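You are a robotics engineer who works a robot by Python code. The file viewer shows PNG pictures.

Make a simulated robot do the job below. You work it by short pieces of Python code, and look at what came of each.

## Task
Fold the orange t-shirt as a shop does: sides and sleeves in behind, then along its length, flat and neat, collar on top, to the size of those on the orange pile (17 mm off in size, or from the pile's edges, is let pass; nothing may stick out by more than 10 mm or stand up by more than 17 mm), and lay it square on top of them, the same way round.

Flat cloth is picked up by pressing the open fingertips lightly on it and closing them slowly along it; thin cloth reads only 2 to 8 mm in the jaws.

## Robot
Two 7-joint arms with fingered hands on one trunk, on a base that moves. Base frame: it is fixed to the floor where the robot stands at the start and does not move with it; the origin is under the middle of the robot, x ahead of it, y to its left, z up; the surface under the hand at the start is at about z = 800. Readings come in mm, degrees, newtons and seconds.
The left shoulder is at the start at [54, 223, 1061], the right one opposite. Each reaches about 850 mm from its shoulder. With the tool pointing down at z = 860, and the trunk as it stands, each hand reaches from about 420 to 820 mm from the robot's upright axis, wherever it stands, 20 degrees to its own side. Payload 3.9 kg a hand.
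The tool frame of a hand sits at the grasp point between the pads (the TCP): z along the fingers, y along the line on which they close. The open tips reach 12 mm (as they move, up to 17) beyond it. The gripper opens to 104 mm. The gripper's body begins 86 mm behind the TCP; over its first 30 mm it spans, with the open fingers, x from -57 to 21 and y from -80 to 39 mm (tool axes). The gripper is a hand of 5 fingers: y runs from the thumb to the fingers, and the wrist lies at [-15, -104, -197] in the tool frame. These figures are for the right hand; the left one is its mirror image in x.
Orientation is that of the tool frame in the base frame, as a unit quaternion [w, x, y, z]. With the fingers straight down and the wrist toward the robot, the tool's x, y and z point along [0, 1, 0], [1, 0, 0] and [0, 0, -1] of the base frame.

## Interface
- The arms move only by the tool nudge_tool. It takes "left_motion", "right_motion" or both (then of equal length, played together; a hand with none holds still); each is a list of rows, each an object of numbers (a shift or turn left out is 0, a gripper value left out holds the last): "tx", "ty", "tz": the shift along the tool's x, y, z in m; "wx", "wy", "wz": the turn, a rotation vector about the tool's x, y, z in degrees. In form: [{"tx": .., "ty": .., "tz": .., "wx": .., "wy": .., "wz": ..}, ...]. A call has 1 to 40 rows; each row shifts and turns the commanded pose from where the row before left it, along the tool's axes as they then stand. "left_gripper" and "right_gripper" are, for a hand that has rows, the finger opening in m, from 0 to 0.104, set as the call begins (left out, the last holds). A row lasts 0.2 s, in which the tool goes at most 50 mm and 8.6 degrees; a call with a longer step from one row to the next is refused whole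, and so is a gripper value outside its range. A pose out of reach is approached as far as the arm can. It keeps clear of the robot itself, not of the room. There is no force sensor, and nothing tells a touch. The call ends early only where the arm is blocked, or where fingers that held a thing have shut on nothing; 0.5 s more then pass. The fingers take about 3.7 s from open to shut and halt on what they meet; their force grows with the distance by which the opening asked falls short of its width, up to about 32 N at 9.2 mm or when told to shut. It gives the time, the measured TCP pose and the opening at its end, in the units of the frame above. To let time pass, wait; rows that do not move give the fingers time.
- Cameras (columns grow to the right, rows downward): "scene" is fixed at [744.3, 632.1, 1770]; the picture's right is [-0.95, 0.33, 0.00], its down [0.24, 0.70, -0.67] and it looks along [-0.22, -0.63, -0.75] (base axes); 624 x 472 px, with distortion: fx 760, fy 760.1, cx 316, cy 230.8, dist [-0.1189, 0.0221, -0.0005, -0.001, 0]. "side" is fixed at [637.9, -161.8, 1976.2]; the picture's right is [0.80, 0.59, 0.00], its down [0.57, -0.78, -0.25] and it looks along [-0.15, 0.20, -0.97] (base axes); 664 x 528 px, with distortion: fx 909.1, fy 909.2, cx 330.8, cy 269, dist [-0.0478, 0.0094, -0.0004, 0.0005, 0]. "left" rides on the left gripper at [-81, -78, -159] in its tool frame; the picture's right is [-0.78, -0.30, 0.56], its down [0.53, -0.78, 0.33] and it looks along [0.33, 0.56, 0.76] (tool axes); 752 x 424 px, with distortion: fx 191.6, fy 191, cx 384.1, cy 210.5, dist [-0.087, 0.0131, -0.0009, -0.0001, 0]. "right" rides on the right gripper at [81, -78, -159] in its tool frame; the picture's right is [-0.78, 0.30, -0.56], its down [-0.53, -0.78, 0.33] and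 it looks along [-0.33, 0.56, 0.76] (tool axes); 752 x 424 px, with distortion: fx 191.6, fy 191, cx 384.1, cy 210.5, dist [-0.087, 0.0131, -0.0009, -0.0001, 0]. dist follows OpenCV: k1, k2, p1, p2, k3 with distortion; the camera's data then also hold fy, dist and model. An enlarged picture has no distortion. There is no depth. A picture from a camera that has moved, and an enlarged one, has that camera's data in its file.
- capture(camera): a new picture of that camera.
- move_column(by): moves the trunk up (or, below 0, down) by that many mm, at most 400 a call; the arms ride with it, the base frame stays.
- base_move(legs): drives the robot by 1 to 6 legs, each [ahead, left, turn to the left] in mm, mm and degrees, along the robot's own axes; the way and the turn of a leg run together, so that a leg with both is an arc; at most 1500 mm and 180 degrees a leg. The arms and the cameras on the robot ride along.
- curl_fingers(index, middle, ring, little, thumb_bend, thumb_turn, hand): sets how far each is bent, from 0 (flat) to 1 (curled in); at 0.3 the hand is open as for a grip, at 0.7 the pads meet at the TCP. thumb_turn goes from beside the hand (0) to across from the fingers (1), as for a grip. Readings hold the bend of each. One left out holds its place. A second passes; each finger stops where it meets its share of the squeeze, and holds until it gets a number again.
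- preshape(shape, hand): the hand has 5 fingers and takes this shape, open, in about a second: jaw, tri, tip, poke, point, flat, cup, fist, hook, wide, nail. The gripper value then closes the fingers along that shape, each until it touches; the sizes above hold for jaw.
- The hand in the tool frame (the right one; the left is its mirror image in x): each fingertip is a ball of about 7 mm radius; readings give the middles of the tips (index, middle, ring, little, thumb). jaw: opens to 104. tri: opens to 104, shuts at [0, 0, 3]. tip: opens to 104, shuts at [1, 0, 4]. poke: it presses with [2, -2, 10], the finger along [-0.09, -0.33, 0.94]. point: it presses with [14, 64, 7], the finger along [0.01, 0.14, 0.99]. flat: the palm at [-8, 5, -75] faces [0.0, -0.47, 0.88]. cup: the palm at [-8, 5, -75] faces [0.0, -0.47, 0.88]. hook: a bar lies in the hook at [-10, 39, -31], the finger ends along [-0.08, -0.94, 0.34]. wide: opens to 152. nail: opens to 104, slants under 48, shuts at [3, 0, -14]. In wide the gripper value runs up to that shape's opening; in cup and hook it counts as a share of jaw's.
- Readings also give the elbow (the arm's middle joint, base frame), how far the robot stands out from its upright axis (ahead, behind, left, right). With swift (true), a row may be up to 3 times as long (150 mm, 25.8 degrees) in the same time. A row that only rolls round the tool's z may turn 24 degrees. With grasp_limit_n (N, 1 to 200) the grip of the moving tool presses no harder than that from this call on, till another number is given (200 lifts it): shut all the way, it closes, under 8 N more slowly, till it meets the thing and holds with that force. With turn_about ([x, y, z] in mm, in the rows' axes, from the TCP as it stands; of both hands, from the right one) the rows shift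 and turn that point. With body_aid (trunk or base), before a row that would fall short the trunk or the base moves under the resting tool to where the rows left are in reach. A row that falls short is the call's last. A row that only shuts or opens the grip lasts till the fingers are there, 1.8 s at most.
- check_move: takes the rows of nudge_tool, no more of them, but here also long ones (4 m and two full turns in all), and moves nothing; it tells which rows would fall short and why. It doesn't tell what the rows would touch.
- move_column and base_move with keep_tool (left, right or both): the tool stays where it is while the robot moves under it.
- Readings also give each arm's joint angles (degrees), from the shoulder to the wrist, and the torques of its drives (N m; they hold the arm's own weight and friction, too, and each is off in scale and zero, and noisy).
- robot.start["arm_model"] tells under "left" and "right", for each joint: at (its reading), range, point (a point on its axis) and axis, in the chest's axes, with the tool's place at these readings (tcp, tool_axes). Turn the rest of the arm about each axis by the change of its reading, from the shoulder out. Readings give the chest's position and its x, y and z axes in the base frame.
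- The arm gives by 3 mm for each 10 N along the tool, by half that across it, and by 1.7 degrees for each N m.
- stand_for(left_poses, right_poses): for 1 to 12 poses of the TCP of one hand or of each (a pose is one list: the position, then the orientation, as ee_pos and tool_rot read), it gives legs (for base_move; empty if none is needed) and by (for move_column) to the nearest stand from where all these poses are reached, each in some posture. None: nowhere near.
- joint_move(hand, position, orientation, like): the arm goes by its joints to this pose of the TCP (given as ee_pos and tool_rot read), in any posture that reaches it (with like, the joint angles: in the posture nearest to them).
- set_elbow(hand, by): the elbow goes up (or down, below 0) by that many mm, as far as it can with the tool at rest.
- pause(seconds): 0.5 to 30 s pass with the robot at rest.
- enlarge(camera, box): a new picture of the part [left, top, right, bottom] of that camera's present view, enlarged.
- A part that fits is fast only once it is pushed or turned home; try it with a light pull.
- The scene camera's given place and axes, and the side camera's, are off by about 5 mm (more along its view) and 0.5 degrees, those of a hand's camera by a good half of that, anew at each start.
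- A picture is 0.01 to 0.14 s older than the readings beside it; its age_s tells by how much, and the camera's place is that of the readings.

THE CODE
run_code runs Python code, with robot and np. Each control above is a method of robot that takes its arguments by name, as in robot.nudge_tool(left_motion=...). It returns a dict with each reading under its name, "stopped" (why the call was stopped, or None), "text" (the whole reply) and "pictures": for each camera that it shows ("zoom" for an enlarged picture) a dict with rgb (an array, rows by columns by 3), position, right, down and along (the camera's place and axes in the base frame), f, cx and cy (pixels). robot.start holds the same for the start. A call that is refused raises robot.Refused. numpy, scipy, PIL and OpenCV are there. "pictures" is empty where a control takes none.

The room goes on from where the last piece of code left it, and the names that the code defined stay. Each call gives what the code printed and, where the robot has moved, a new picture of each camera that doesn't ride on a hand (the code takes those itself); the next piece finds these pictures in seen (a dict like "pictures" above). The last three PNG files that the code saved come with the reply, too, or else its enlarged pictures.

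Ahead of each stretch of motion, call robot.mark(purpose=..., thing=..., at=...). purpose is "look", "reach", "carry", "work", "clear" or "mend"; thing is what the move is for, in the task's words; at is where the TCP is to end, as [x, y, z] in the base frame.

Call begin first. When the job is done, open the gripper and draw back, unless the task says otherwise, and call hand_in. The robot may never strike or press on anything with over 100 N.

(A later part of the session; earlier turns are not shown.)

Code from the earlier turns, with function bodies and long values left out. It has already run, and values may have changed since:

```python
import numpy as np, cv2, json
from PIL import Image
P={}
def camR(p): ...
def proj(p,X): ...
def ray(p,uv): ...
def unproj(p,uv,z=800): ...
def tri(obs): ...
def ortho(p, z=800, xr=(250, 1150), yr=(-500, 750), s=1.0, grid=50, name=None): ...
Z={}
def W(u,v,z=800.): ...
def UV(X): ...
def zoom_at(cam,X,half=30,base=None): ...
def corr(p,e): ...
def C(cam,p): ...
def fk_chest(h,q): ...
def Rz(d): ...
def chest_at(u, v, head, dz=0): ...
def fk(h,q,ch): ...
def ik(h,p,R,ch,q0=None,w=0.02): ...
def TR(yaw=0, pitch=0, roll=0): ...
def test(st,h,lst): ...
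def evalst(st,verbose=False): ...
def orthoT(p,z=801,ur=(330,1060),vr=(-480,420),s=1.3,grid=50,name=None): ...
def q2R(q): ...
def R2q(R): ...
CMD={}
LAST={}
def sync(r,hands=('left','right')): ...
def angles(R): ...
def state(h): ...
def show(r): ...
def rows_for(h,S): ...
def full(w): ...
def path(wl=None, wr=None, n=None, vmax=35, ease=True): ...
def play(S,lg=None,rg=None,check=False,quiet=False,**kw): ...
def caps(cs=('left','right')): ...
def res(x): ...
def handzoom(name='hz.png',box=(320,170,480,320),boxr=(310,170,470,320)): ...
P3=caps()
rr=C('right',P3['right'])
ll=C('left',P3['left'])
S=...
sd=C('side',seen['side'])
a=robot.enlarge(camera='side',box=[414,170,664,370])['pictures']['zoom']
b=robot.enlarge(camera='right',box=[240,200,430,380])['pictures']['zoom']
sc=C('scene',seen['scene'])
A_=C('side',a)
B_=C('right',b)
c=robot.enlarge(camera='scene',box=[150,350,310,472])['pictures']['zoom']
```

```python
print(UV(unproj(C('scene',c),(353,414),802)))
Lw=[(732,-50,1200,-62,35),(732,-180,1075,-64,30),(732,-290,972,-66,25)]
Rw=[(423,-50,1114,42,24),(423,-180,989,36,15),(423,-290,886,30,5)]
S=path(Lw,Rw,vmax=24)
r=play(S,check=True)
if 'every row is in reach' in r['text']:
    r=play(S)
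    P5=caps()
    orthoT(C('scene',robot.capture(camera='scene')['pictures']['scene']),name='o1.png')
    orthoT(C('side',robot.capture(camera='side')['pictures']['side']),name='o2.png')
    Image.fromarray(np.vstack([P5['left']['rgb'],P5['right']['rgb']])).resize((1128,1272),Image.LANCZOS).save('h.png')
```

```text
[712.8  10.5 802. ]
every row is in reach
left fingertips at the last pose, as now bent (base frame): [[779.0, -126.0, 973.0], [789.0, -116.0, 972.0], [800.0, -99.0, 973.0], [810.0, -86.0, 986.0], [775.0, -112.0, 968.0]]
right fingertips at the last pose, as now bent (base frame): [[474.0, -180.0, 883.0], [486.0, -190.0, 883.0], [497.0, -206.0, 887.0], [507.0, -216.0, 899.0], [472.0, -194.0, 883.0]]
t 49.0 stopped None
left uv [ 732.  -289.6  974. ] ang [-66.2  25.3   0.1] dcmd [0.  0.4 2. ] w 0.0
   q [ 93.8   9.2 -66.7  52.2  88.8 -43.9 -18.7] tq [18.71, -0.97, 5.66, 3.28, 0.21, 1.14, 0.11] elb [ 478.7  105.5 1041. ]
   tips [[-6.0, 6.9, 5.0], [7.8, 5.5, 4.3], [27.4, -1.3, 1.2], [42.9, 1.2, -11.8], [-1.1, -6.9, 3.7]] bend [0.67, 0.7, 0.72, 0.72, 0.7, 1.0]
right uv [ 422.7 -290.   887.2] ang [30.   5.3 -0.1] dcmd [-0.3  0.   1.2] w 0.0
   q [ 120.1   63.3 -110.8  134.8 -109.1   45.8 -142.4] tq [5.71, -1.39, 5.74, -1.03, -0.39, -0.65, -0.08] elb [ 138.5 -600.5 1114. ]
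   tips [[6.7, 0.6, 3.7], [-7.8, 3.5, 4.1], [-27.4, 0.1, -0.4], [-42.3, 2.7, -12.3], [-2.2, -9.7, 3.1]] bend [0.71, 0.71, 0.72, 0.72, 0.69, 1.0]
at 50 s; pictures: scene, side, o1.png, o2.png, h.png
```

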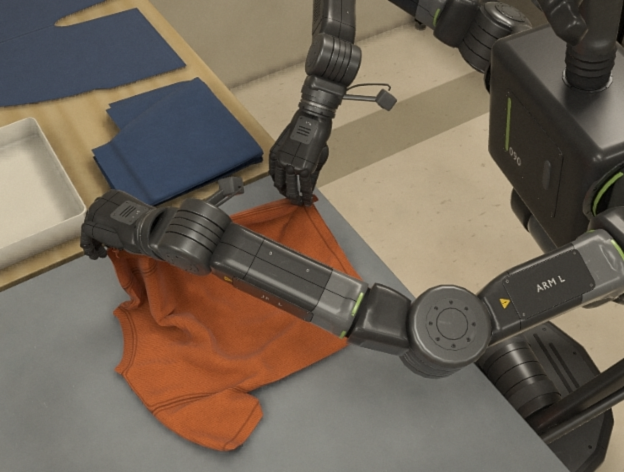

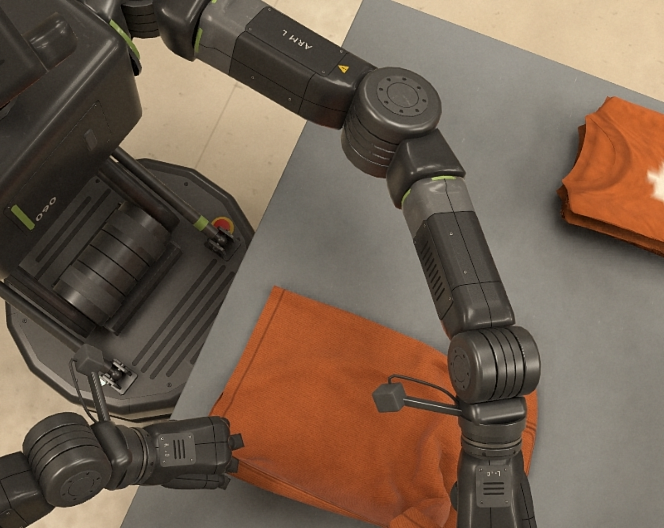

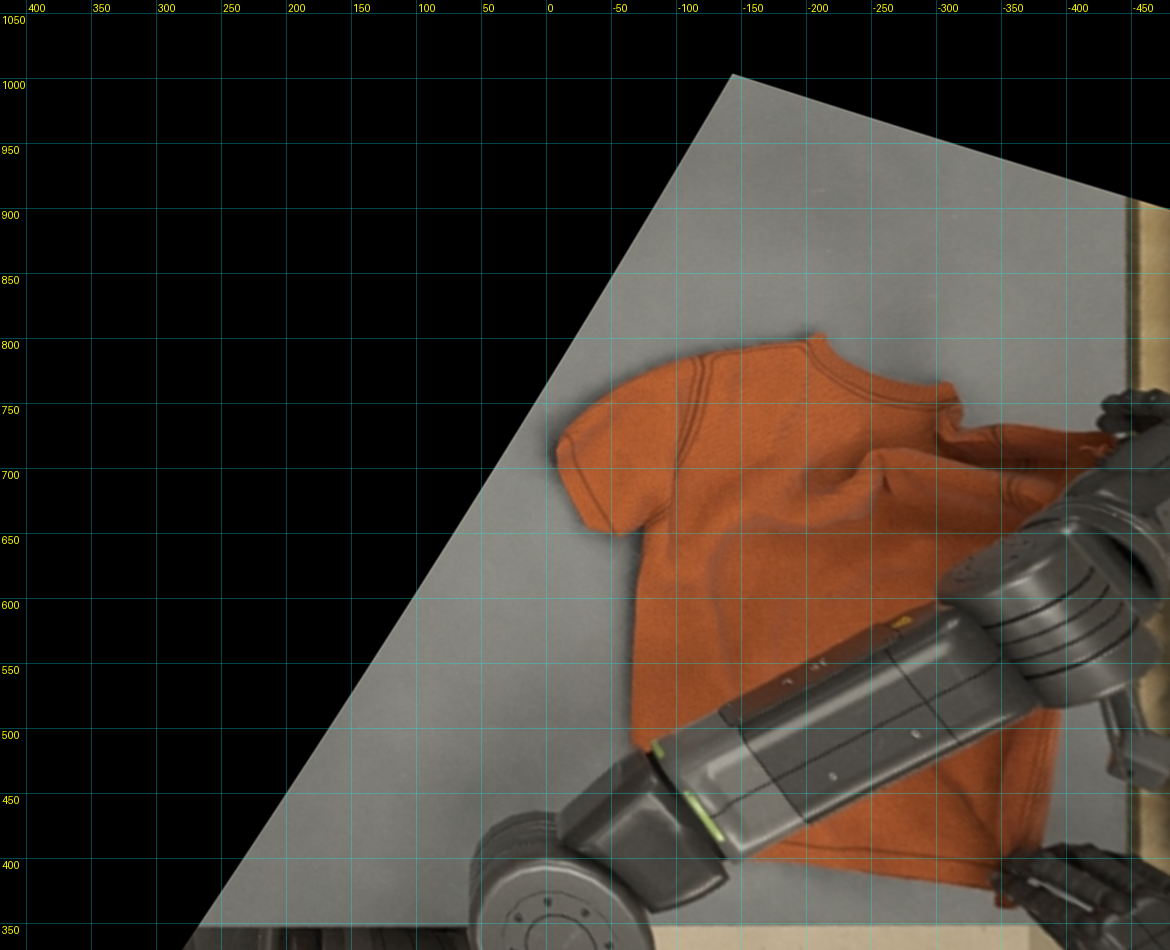

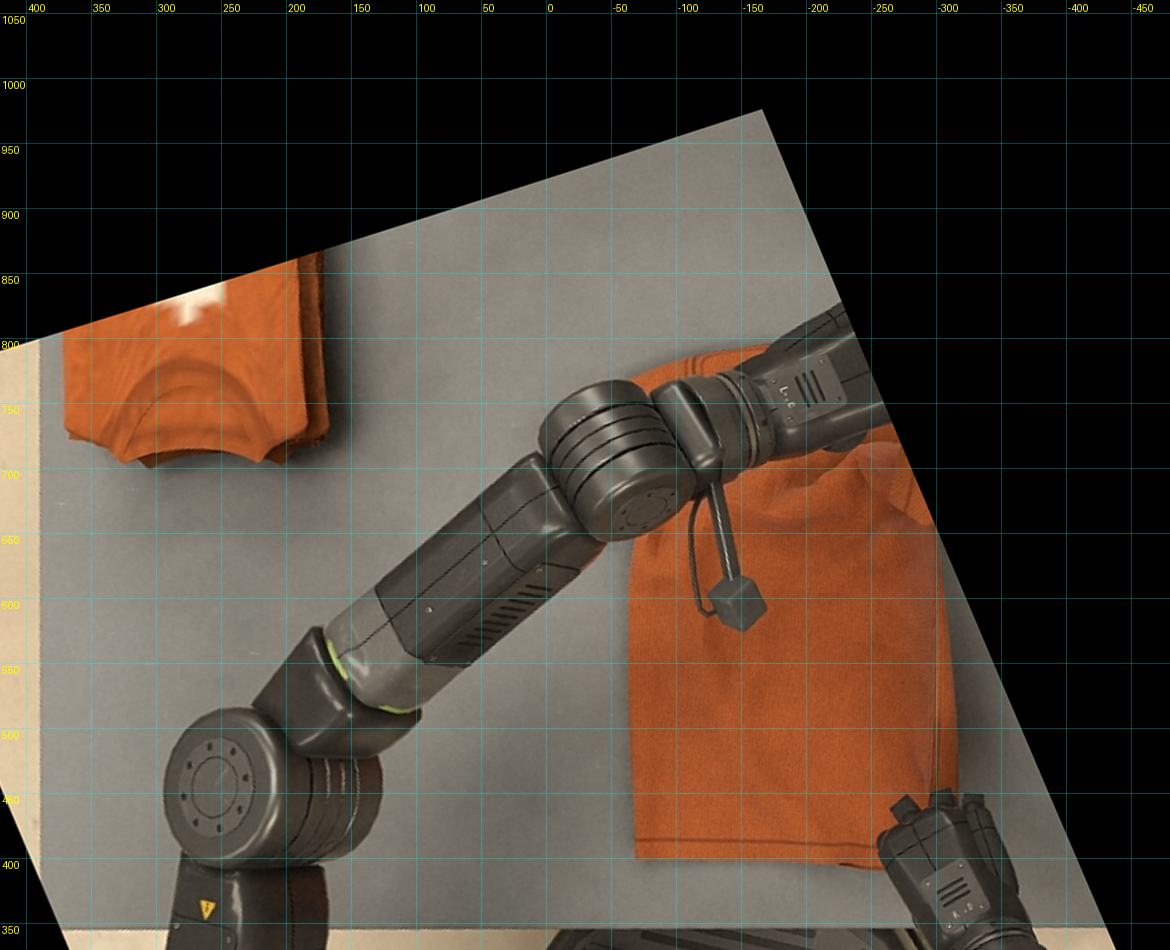

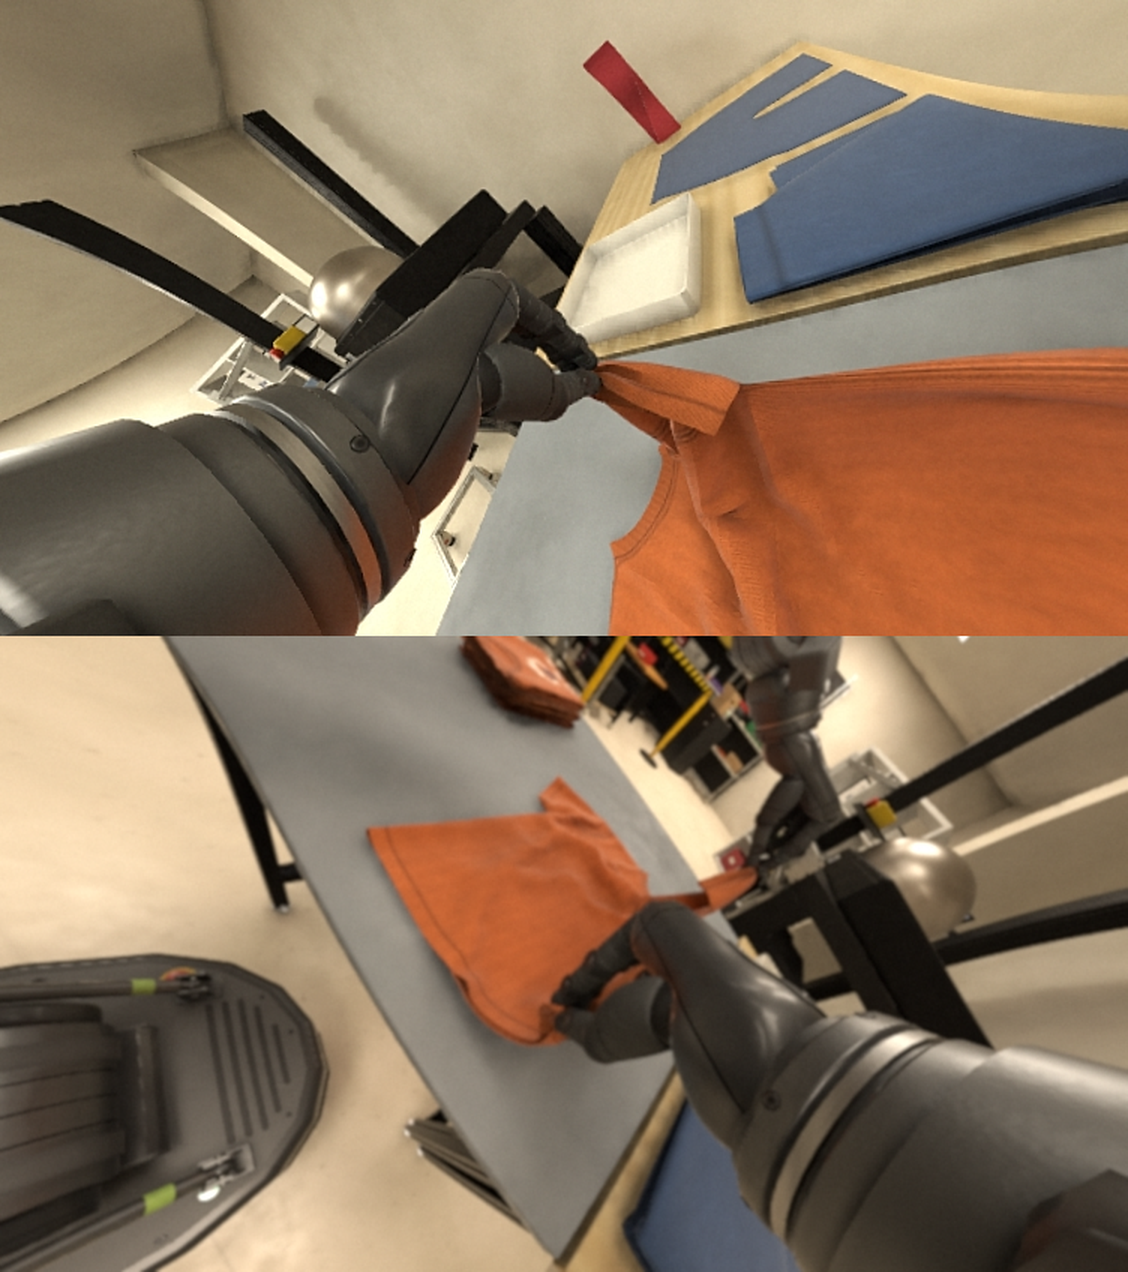

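```python
Lp=[(732,-290,972,-66,25),(732,-420,850,-66,15),(780,-170,812,-10,15),(860,-160,812,-10,15),(735,-10,812,-57,0),(735,70,830,-57,0),(735,-240,825,-75,0),(735,-385,812,-70,0),(735,-70,825,-70,0)]
Rp=[(423,-290,886,30,5),(423,-380,825,25,0),(745,-300,812,10,20),(860,-295,812,10,20),(425,-90,812,55,0),(425,-10,825,55,0),(425,-130,825,55,0),(425,-300,812,45,0),(425,-170,825,55,0)]
for st in [(60,-230,-20),(70,-230,-13.2),(80,-230,-10),(70,-200,-13.2),(60,-260,-10),(70,-260,-13.2)]:
    print(st,np.round(evalst(st),1))
evalst((70,-240,-13.2),True)
print('wood top',UV(tri([(C('scene',robot.start['pictures']['scene']),(292,161)),(C('right',P['right']),(781/2,617/2))])[0]))
```

```text
(60, -230, -20) [47.1  3. ]
(70, -230, -13.2) [13.2  3. ]
(80, -230, -10) [3.2 3. ]
(70, -200, -13.2) [9.3 3. ]
(60, -260, -10) [16.1  3. ]
(70, -260, -13.2) [19.2  3. ]
left (732, -290, 972, -66, 25) err 0.0 [ 83.  36. -54.  80.  90. -53. -20.] elb [474.  79. 996.]
left (732, -420, 850, -66, 15) err 0.0 [ 82.  14. -65.  60.  78. -48. -17.] elb [490. -45. 975.]
left (780, -170, 812, -10, 15) err 0.0 [ 62.  37. -49.  89.  25. -65.  45.] elb [436.  92. 910.]
left (860, -160, 812, -10, 15) err 0.0 [ 70.  29. -50.  65.  30. -54.  33.] elb [464.  48. 932.]
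left (735, -10, 812, -57, 0) err 0.0 [ 60.  50. -31.  72.  80. -77. -39.] elb [406. 159. 936.]
left (735, 70, 830, -57, 0) err 0.0 [ 61.  54. -27.  64.  85. -82. -49.] elb [397. 181. 955.]
left (735, -240, 825, -75, 0) err 0.0 [ 73.  24. -41.  62.  73. -79. -39.] elb [474.  18. 941.]
left (735, -385, 812, -70, 0) err 0.0 [ 79.   5. -47.  46.  64. -69. -30.] elb [480. -94. 961.]
left (735, -70, 825, -70, 0) err 0.0 [ 66.  42. -33.  68.  81. -83. -47.] elb [435. 120. 939.]
right (423, -290, 886, 30, 5) err 0.0 [  96.   27.  -84.  136. -127.   78. -112.] elb [ 335. -665. 1046.]
right (423, -380, 825, 25, 0) err 0.0 [  90.   44.  -90.  137. -131.   71. -119.] elb [ 264. -732. 1022.]
right (745, -300, 812, 10, 20) err 0.0 [  86.    7.  -89.   71. -149.   47. -118.] elb [ 378. -563.  991.]
right (860, -295, 812, 10, 20) err 15.0 [  88.  -20.  -87.   10. -114.   22. -162.] elb [ 389. -410. 1006.]
right (425, -90, 812, 55, 0) err 0.0 [  95.   -7.  -97.  104. -123.   59. -128.] elb [ 399. -485. 1040.]
right (425, -10, 825, 55, 0) err 2.0 [  88.  -20.  -90.   89. -125.   66. -134.] elb [ 390. -410. 1007.]
right (425, -130, 825, 55, 0) err 0.0 [  89.    0.  -90.  110. -125.   66. -134.] elb [ 390. -526. 1006.]
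right (425, -300, 812, 45, 0) err 0.0 [  87.   31.  -90.  129. -126.   64. -135.] elb [ 314. -684. 1004.]
right (425, -170, 825, 55, 0) err 0.0 [  89.    8.  -89.  116. -124.   65. -136.] elb [ 380. -567. 1007.]
wood top [ 343.8 -470.5  789.1]
at 50 s; pictures: none, as the robot has not moved
```

```python
def base_to(u,v,head,keep=None):
    x,y,hd=LAST['r']['robot x, y, heading']; d=Rz(-hd)@(W(u,v,0)-np.array([x,y,0]))
    a=dict(legs=[[float(d[0]),float(d[1]),float(head+13.2-hd)]])
    if keep: a['keep_tool']=keep
    r=robot.base_move(**a); old={h:state(h) for h in CMD}; sync(r); show(r)
    print('base',r['robot x, y, heading'],'chest',r['chest position'],'moved',{h:state(h)-old[h] for h in old})
    return r
robot.mark(purpose='work',thing='orange t-shirt, lay it down on its front',at=W(732,-440,835).round().tolist())
r=base_to(78,-215,-11,keep='both')
S=path([(736,-380,900,-64,18),(738,-440,835,-62,10)],[(423,-350,845,32,3),(423,-378,818,35,0)],vmax=20)
r=play(S,check=True)
```

```text
t 53.8 stopped None
left uv [ 731.8 -287.6  974.5] ang [-65.8  24.8  -0.1] dcmd [0. 0. 0.] w 0.0
   q [ 89.7  33.6 -65.5  80.3  92.5 -47.  -15. ] tq [16.98, -0.62, 7.32, 2.31, 0.25, 1.04, 0.11] elb [ 485.8  104.8 1024. ]
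   tips [[-6.0, 6.9, 5.0], [7.8, 5.5, 4.3], [27.4, -1.3, 1.2], [42.9, 1.2, -11.8], [-2.0, -7.2, 3.9]] bend [0.67, 0.7, 0.72, 0.72, 0.7, 1.0]
right uv [ 423.  -289.   886.7] ang [30.1  5.  -0.2] dcmd [0. 0. 0.] w 0.0
   q [ 115.9   34.1 -102.4  142.  -125.7   63.7 -101. ] tq [6.88, -0.44, 5.09, -1.34, -0.77, -0.27, -0.08] elb [ 326.2 -658.9 1139. ]
   tips [[6.7, 0.6, 3.7], [-7.8, 3.5, 4.1], [-27.4, 0.1, -0.4], [-42.3, 2.7, -12.3], [-2.2, -9.7, 3.1]] bend [0.71, 0.71, 0.72, 0.72, 0.69, 1.0]
base [130.8, -186.4, 2.1] chest [145.7, -186.7, 1066.2] moved {'left': array([-0.2,  2.4,  2.5,  0.2, -0.2, -0.1]), 'right': array([-0. ,  1. ,  0.7,  0.1, -0. , -0.2])}
every row is in reach
left fingertips at the last pose, as now bent (base frame): [[820.0, -271.0, 831.0], [829.0, -261.0, 831.0], [839.0, -243.0, 834.0], [851.0, -232.0, 847.0], [813.0, -258.0, 830.0]]
right fingertips at the last pose, as now bent (base frame): [[494.0, -267.0, 814.0], [506.0, -276.0, 814.0], [519.0, -291.0, 818.0], [531.0, -299.0, 830.0], [493.0, -281.0, 815.0]]
at 54 s; pictures: scene, side
```

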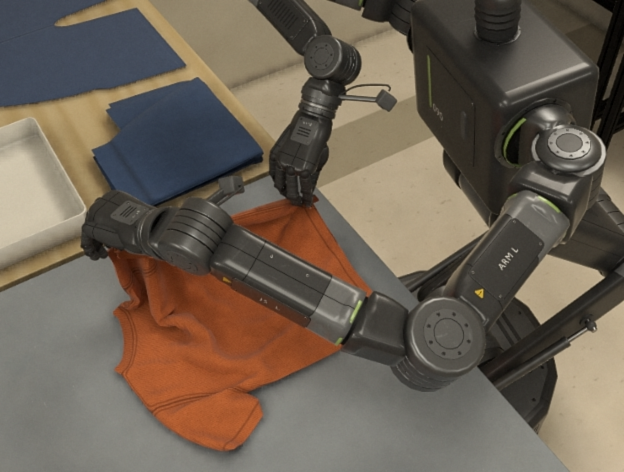

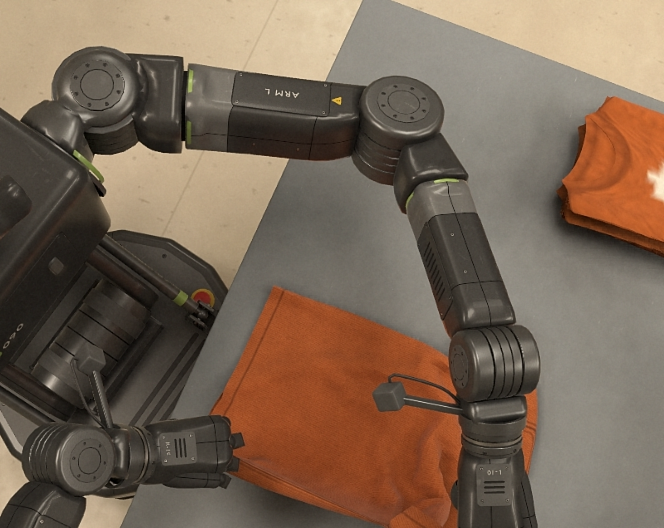

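```python
P6=caps()
a=robot.enlarge(camera='left',box=[370,110,530,260])['pictures']['zoom']; Image.fromarray(a['rgb']).save('a.png')
b=robot.enlarge(camera='scene',box=[0,130,200,290])['pictures']['zoom']; Image.fromarray(b['rgb']).save('b.png')
```

```text
at 58 s; pictures: a.png, b.png
```

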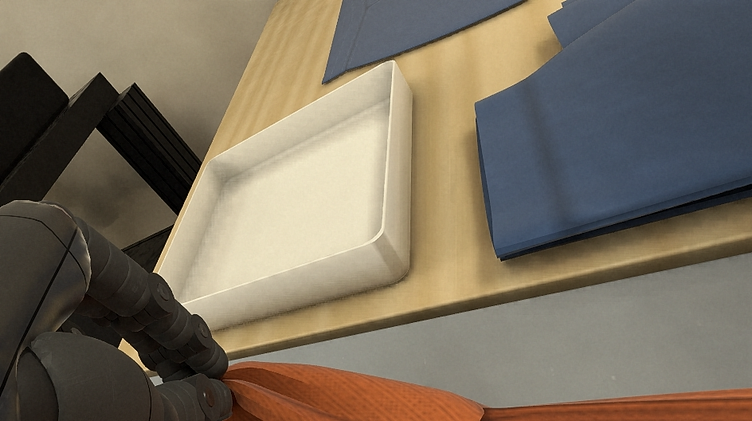

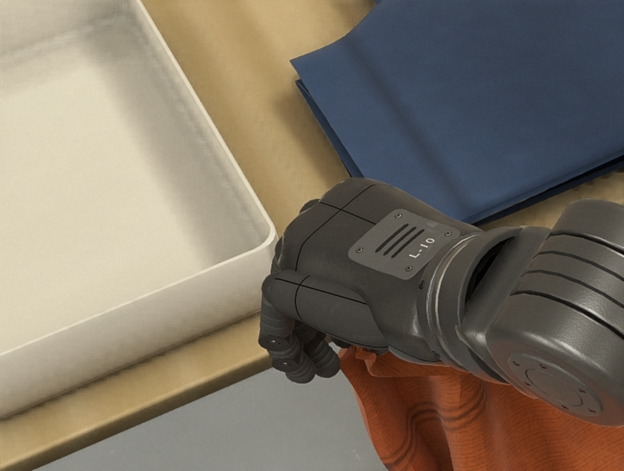

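```python
X,e=tri([(C('left',a),(380,238)),(C('scene',b),(272,240))]); print('tray rim corner',UV(X),e)
X,e=tri([(C('left',a),(475,103)),(C('scene',b),(290,61))]); print('shorts corner',UV(X),e)
for z in (795,800,805,810):
    print(z,UV(unproj(C('left',a),(500,292),z)),UV(unproj(C('scene',b),(150,405),z)))
assert UV(tri([(C('left',a),(380,238)),(C('scene',b),(272,240))])[0])[1]<-488
S=path([(736,-378,900,-64,16),(738,-432,836,-62,8)],[(423,-350,845,32,3),(423,-376,818,35,0)],vmax=20)
r=play(S)
def tops(zs=801):
    global SC,SD
    SC=C('scene',robot.capture(camera='scene')['pictures']['scene']); SD=C('side',robot.capture(camera='side')['pictures']['side'])
    A=orthoT(SC,z=zs,ur=(340,920),vr=(-520,130),s=1.2); B=orthoT(SD,z=zs,ur=(340,920),vr=(-520,130),s=1.2)
    Image.fromarray(np.hstack([np.array(A),np.array(B)])).save('o1.png')
def hands():
    global HP
    HP=caps(); Image.fromarray(np.vstack([HP['left']['rgb'],HP['right']['rgb']])).resize((1128,1272),Image.LANCZOS).save('h.png')
tops(); hands()
```

```text
tray rim corner [ 731.2 -496.2  844.6] [array([ 0. , -0.1]), array([ 0. , -0.1])]
shorts corner [ 661.7 -660.2  824.9] [array([-0.2,  0.6]), array([ 0.2, -1. ])]
795 [ 668.1 -461.5  795. ] [ 829.1 -460.9  795. ]
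800 [ 666.9 -456.9  800. ] [ 829.3 -456.2  800. ]
805 [ 665.8 -452.4  805. ] [ 829.5 -451.6  805. ]
810 [ 664.7 -447.8  810. ] [ 829.6 -446.9  810. ]
t 61.5 stopped None
left uv [ 737.8 -433.2  836.2] ang [-62.1   8.2   0.1] dcmd [-0.2 -1.2  0.2] w 0.0
   q [ 89.3   2.2 -77.1  46.9  81.7 -47.5 -10.3] tq [18.73, -1.32, 5.04, 3.27, 0.05, 1.01, 0.2] elb [ 495.4  -73.1 1011. ]
   tips [[-5.6, 7.6, 5.3], [7.8, 5.5, 4.3], [27.4, -1.3, 1.2], [42.9, 1.2, -11.8], [-2.0, -7.2, 3.9]] bend [0.67, 0.7, 0.72, 0.72, 0.7, 1.0]
right uv [ 423.  -377.3  818.4] ang [34.9  0.2  0.1] dcmd [ 0.  -1.3  0.4] w 0.0
   q [ 110.3   52.5 -113.7  139.9 -127.9   49.9 -124.1] tq [5.85, -0.82, 5.01, 1.1, -0.57, -0.17, -0.03] elb [ 251.7 -726.7 1095. ]
   tips [[6.7, 0.6, 3.7], [-7.8, 3.5, 4.1], [-27.3, -1.4, 0.0], [-42.3, 2.7, -12.3], [-2.2, -9.7, 3.1]] bend [0.71, 0.71, 0.72, 0.72, 0.69, 1.0]
at 63 s; pictures: scene, side, o1.png, h.png
```

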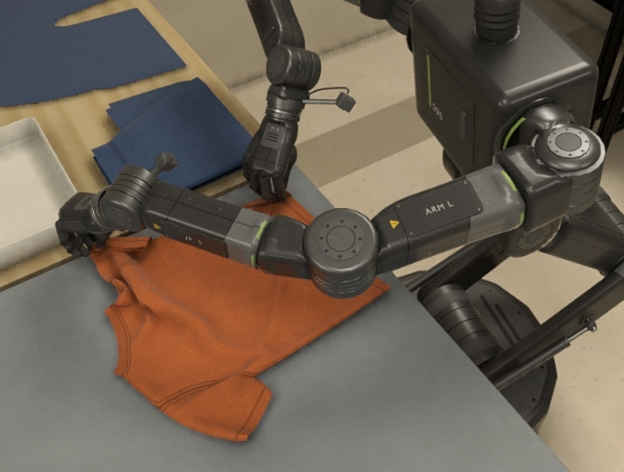

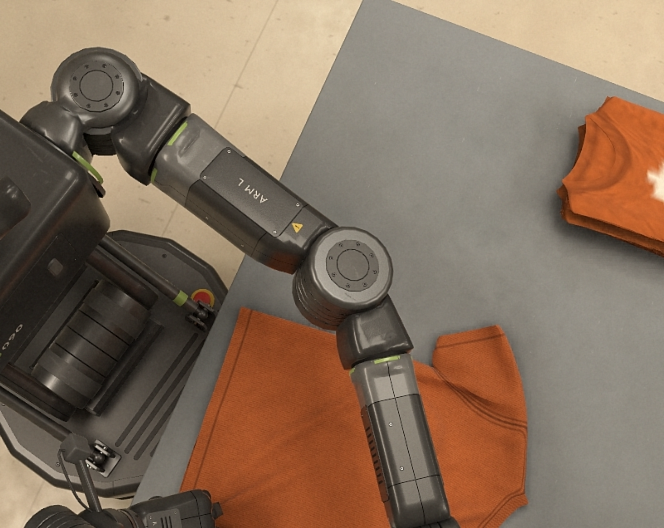

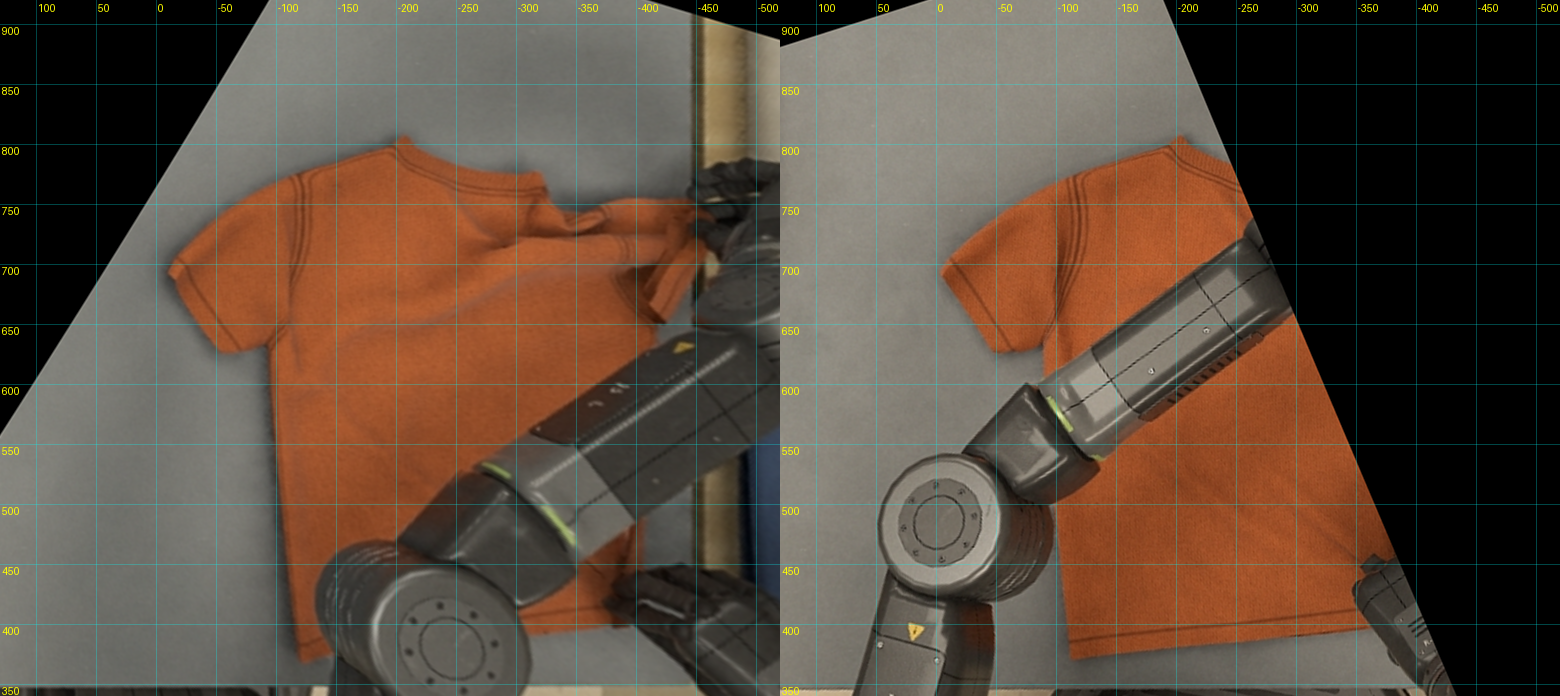

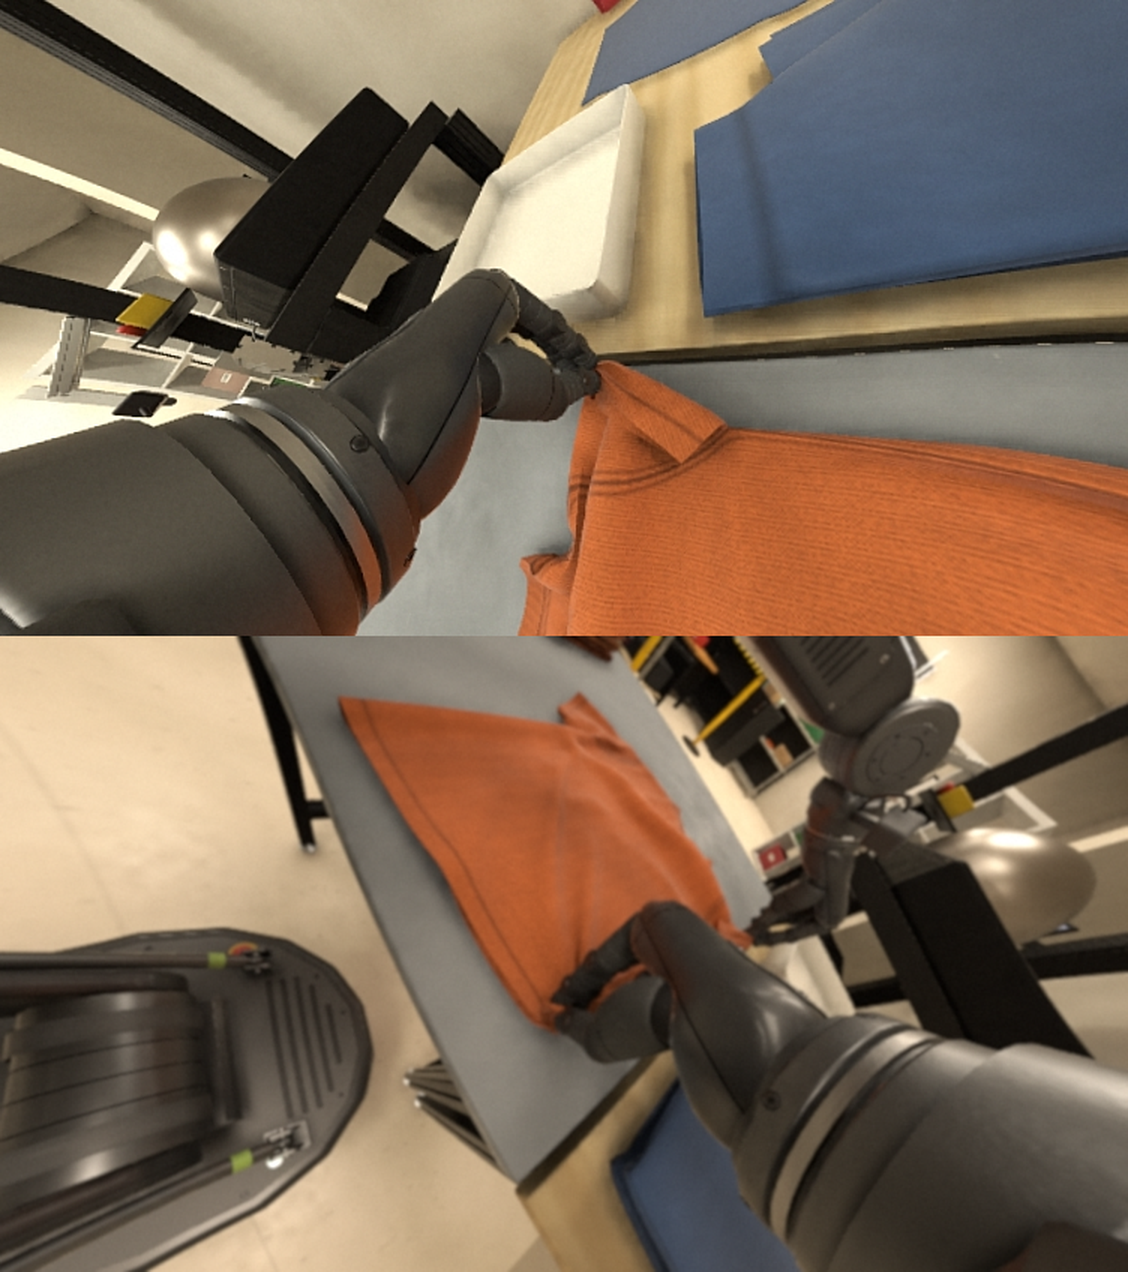

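```python
robot.mark(purpose='clear',thing='orange t-shirt',at=W(738,-420,900).round().tolist())
S=path([(738,-432,838,-62,8)],[(423,-376,821,35,0)],n=5)
r=play(S,lg=40,rg=40,quiet=True)
robot.mark(purpose='mend',thing='orange t-shirt, pleat at the shoulders',at=W(770,-160,812).round().tolist())
S=path([(738,-422,885,-58,8),(735,-280,930,-35,8),(735,-150,905,-12,5)],[(426,-376,870,33,0),(540,-370,930,22,5),(690,-345,905,10,8)],vmax=35)
r=play(S)
tops(); hands()
```

```text
t 68.7 stopped None
left uv [ 735.1 -151.9  905. ] ang [-11.9   5.   -0.2] dcmd [ 0.1 -1.9  0. ] w 41.9
   q [ 98.9  42.7 -83.7  95.9  56.4 -70.9  56.6] tq [15.69, -0.38, 7.48, 1.5, -0.6, 0.44, 0.17] elb [ 468.9  150.9 1062. ]
   tips [[-6.4, 27.0, 4.2], [10.5, 27.6, 4.0], [27.9, 27.9, 0.1], [41.6, 29.7, -11.6], [-0.4, -28.2, 3.1]] bend [0.55, 0.55, 0.55, 0.54, 0.53, 1.0]
right uv [ 689.8 -346.8  904.5] ang [9.9 8.  0.2] dcmd [-0.2 -1.8 -0.5] w 39.6
   q [ 114.4   23.4 -106.8   90.6 -114.2   50.1 -119.9] tq [10.66, 0.07, 6.76, -2.09, -0.69, -0.46, -0.04] elb [ 364.4 -610.3 1137. ]
   tips [[6.0, 26.7, 4.4], [-10.6, 27.2, 3.2], [-27.2, 27.7, 0.7], [-42.8, 29.1, -12.0], [0.3, -27.3, 3.0]] bend [0.54, 0.55, 0.55, 0.55, 0.55, 1.0]
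at 69 s; pictures: scene, side, o1.png, h.png
```

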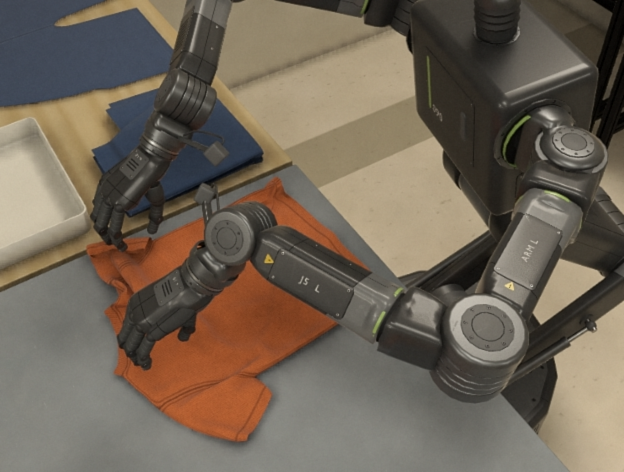

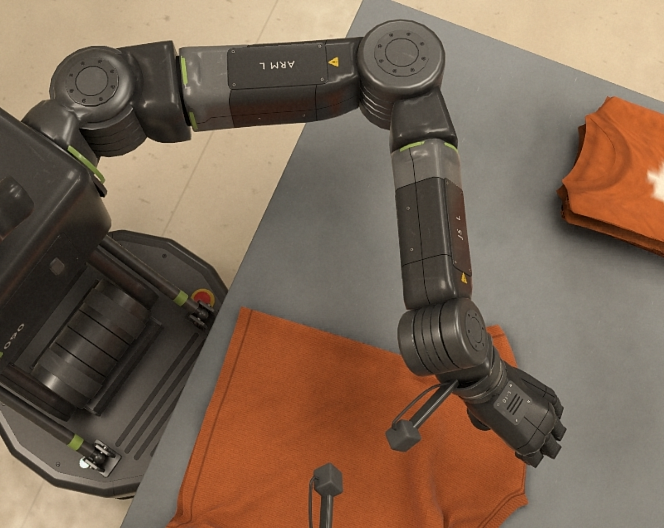

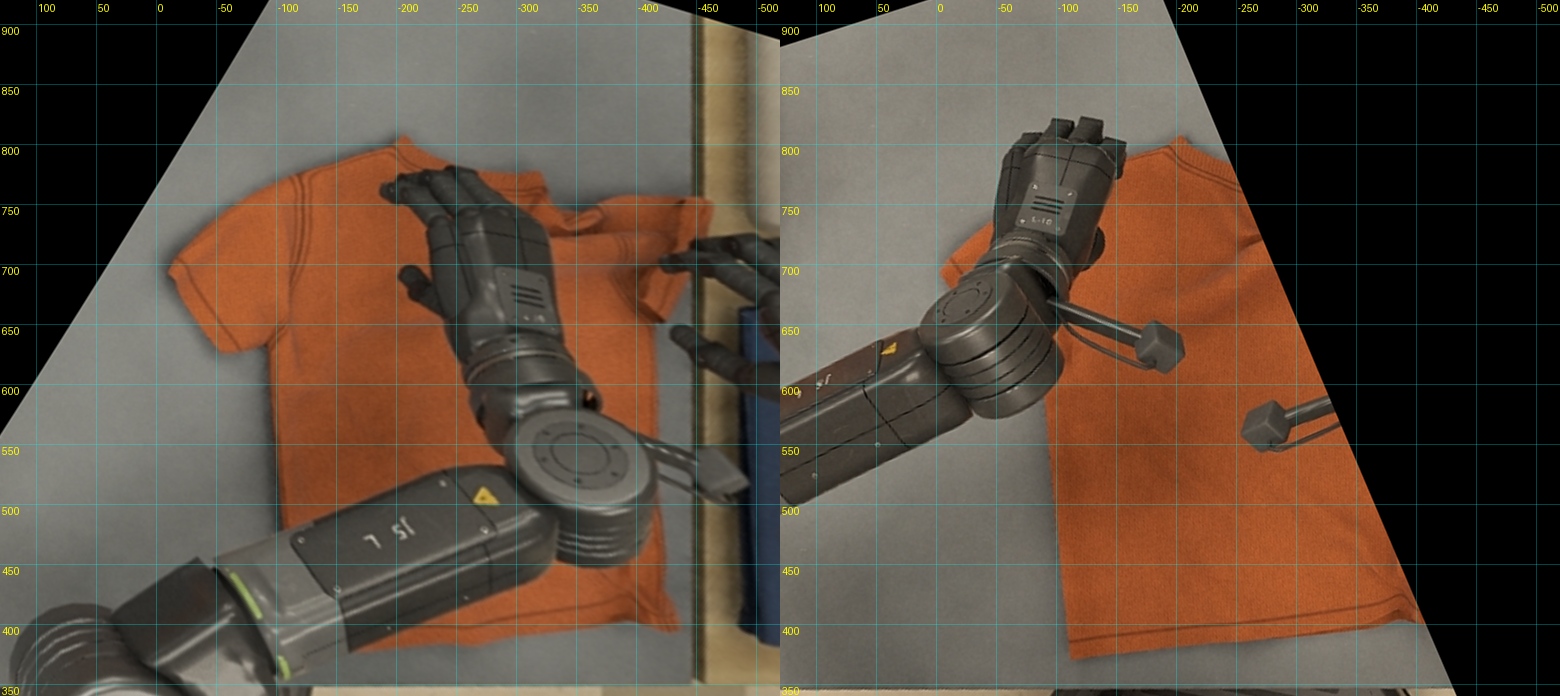

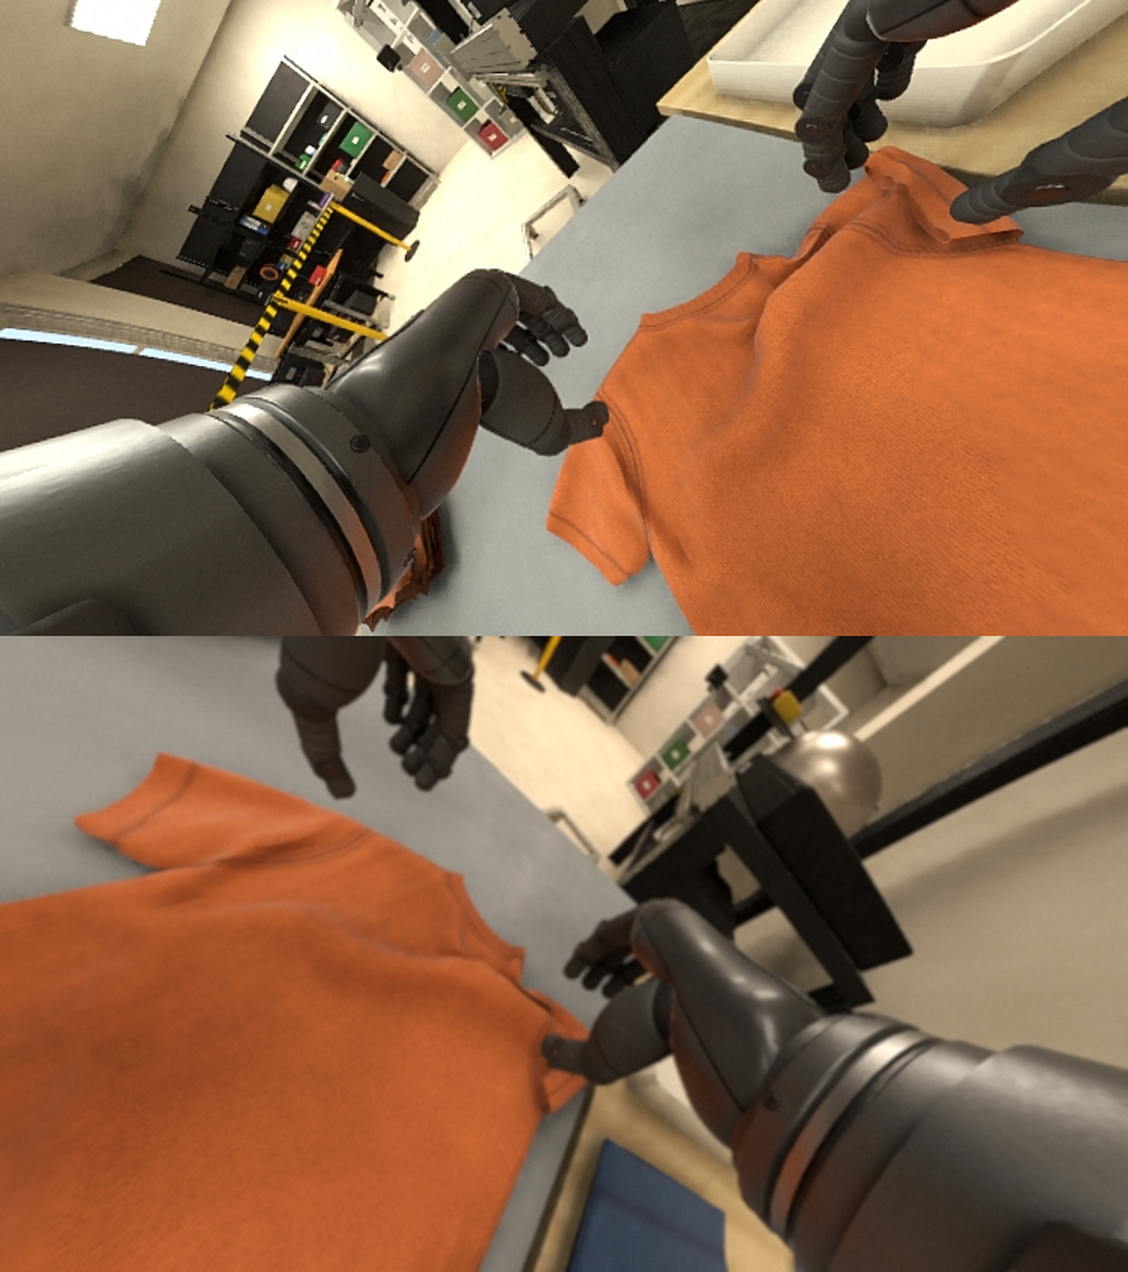

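```python
a=robot.enlarge(camera='left',box=[450,70,700,250])['pictures']['zoom']; Image.fromarray(a['rgb']).resize((1504,842),Image.LANCZOS).save('a.png')
b=robot.enlarge(camera='scene',box=[70,220,230,350])['pictures']['zoom']; Image.fromarray(b['rgb']).resize((1248,942),Image.LANCZOS).save('b.png')
A=orthoT(C('left',HP['left']),z=803,ur=(560,880),vr=(-500,30),s=2.2,grid=20); B=orthoT(C('right',HP['right']),z=803,ur=(560,880),vr=(-500,30),s=2.2,grid=20)
Image.fromarray(np.vstack([np.array(A),np.array(B)])).save('c.png')
```

```text
at 69 s; pictures: a.png, b.png, c.png
```

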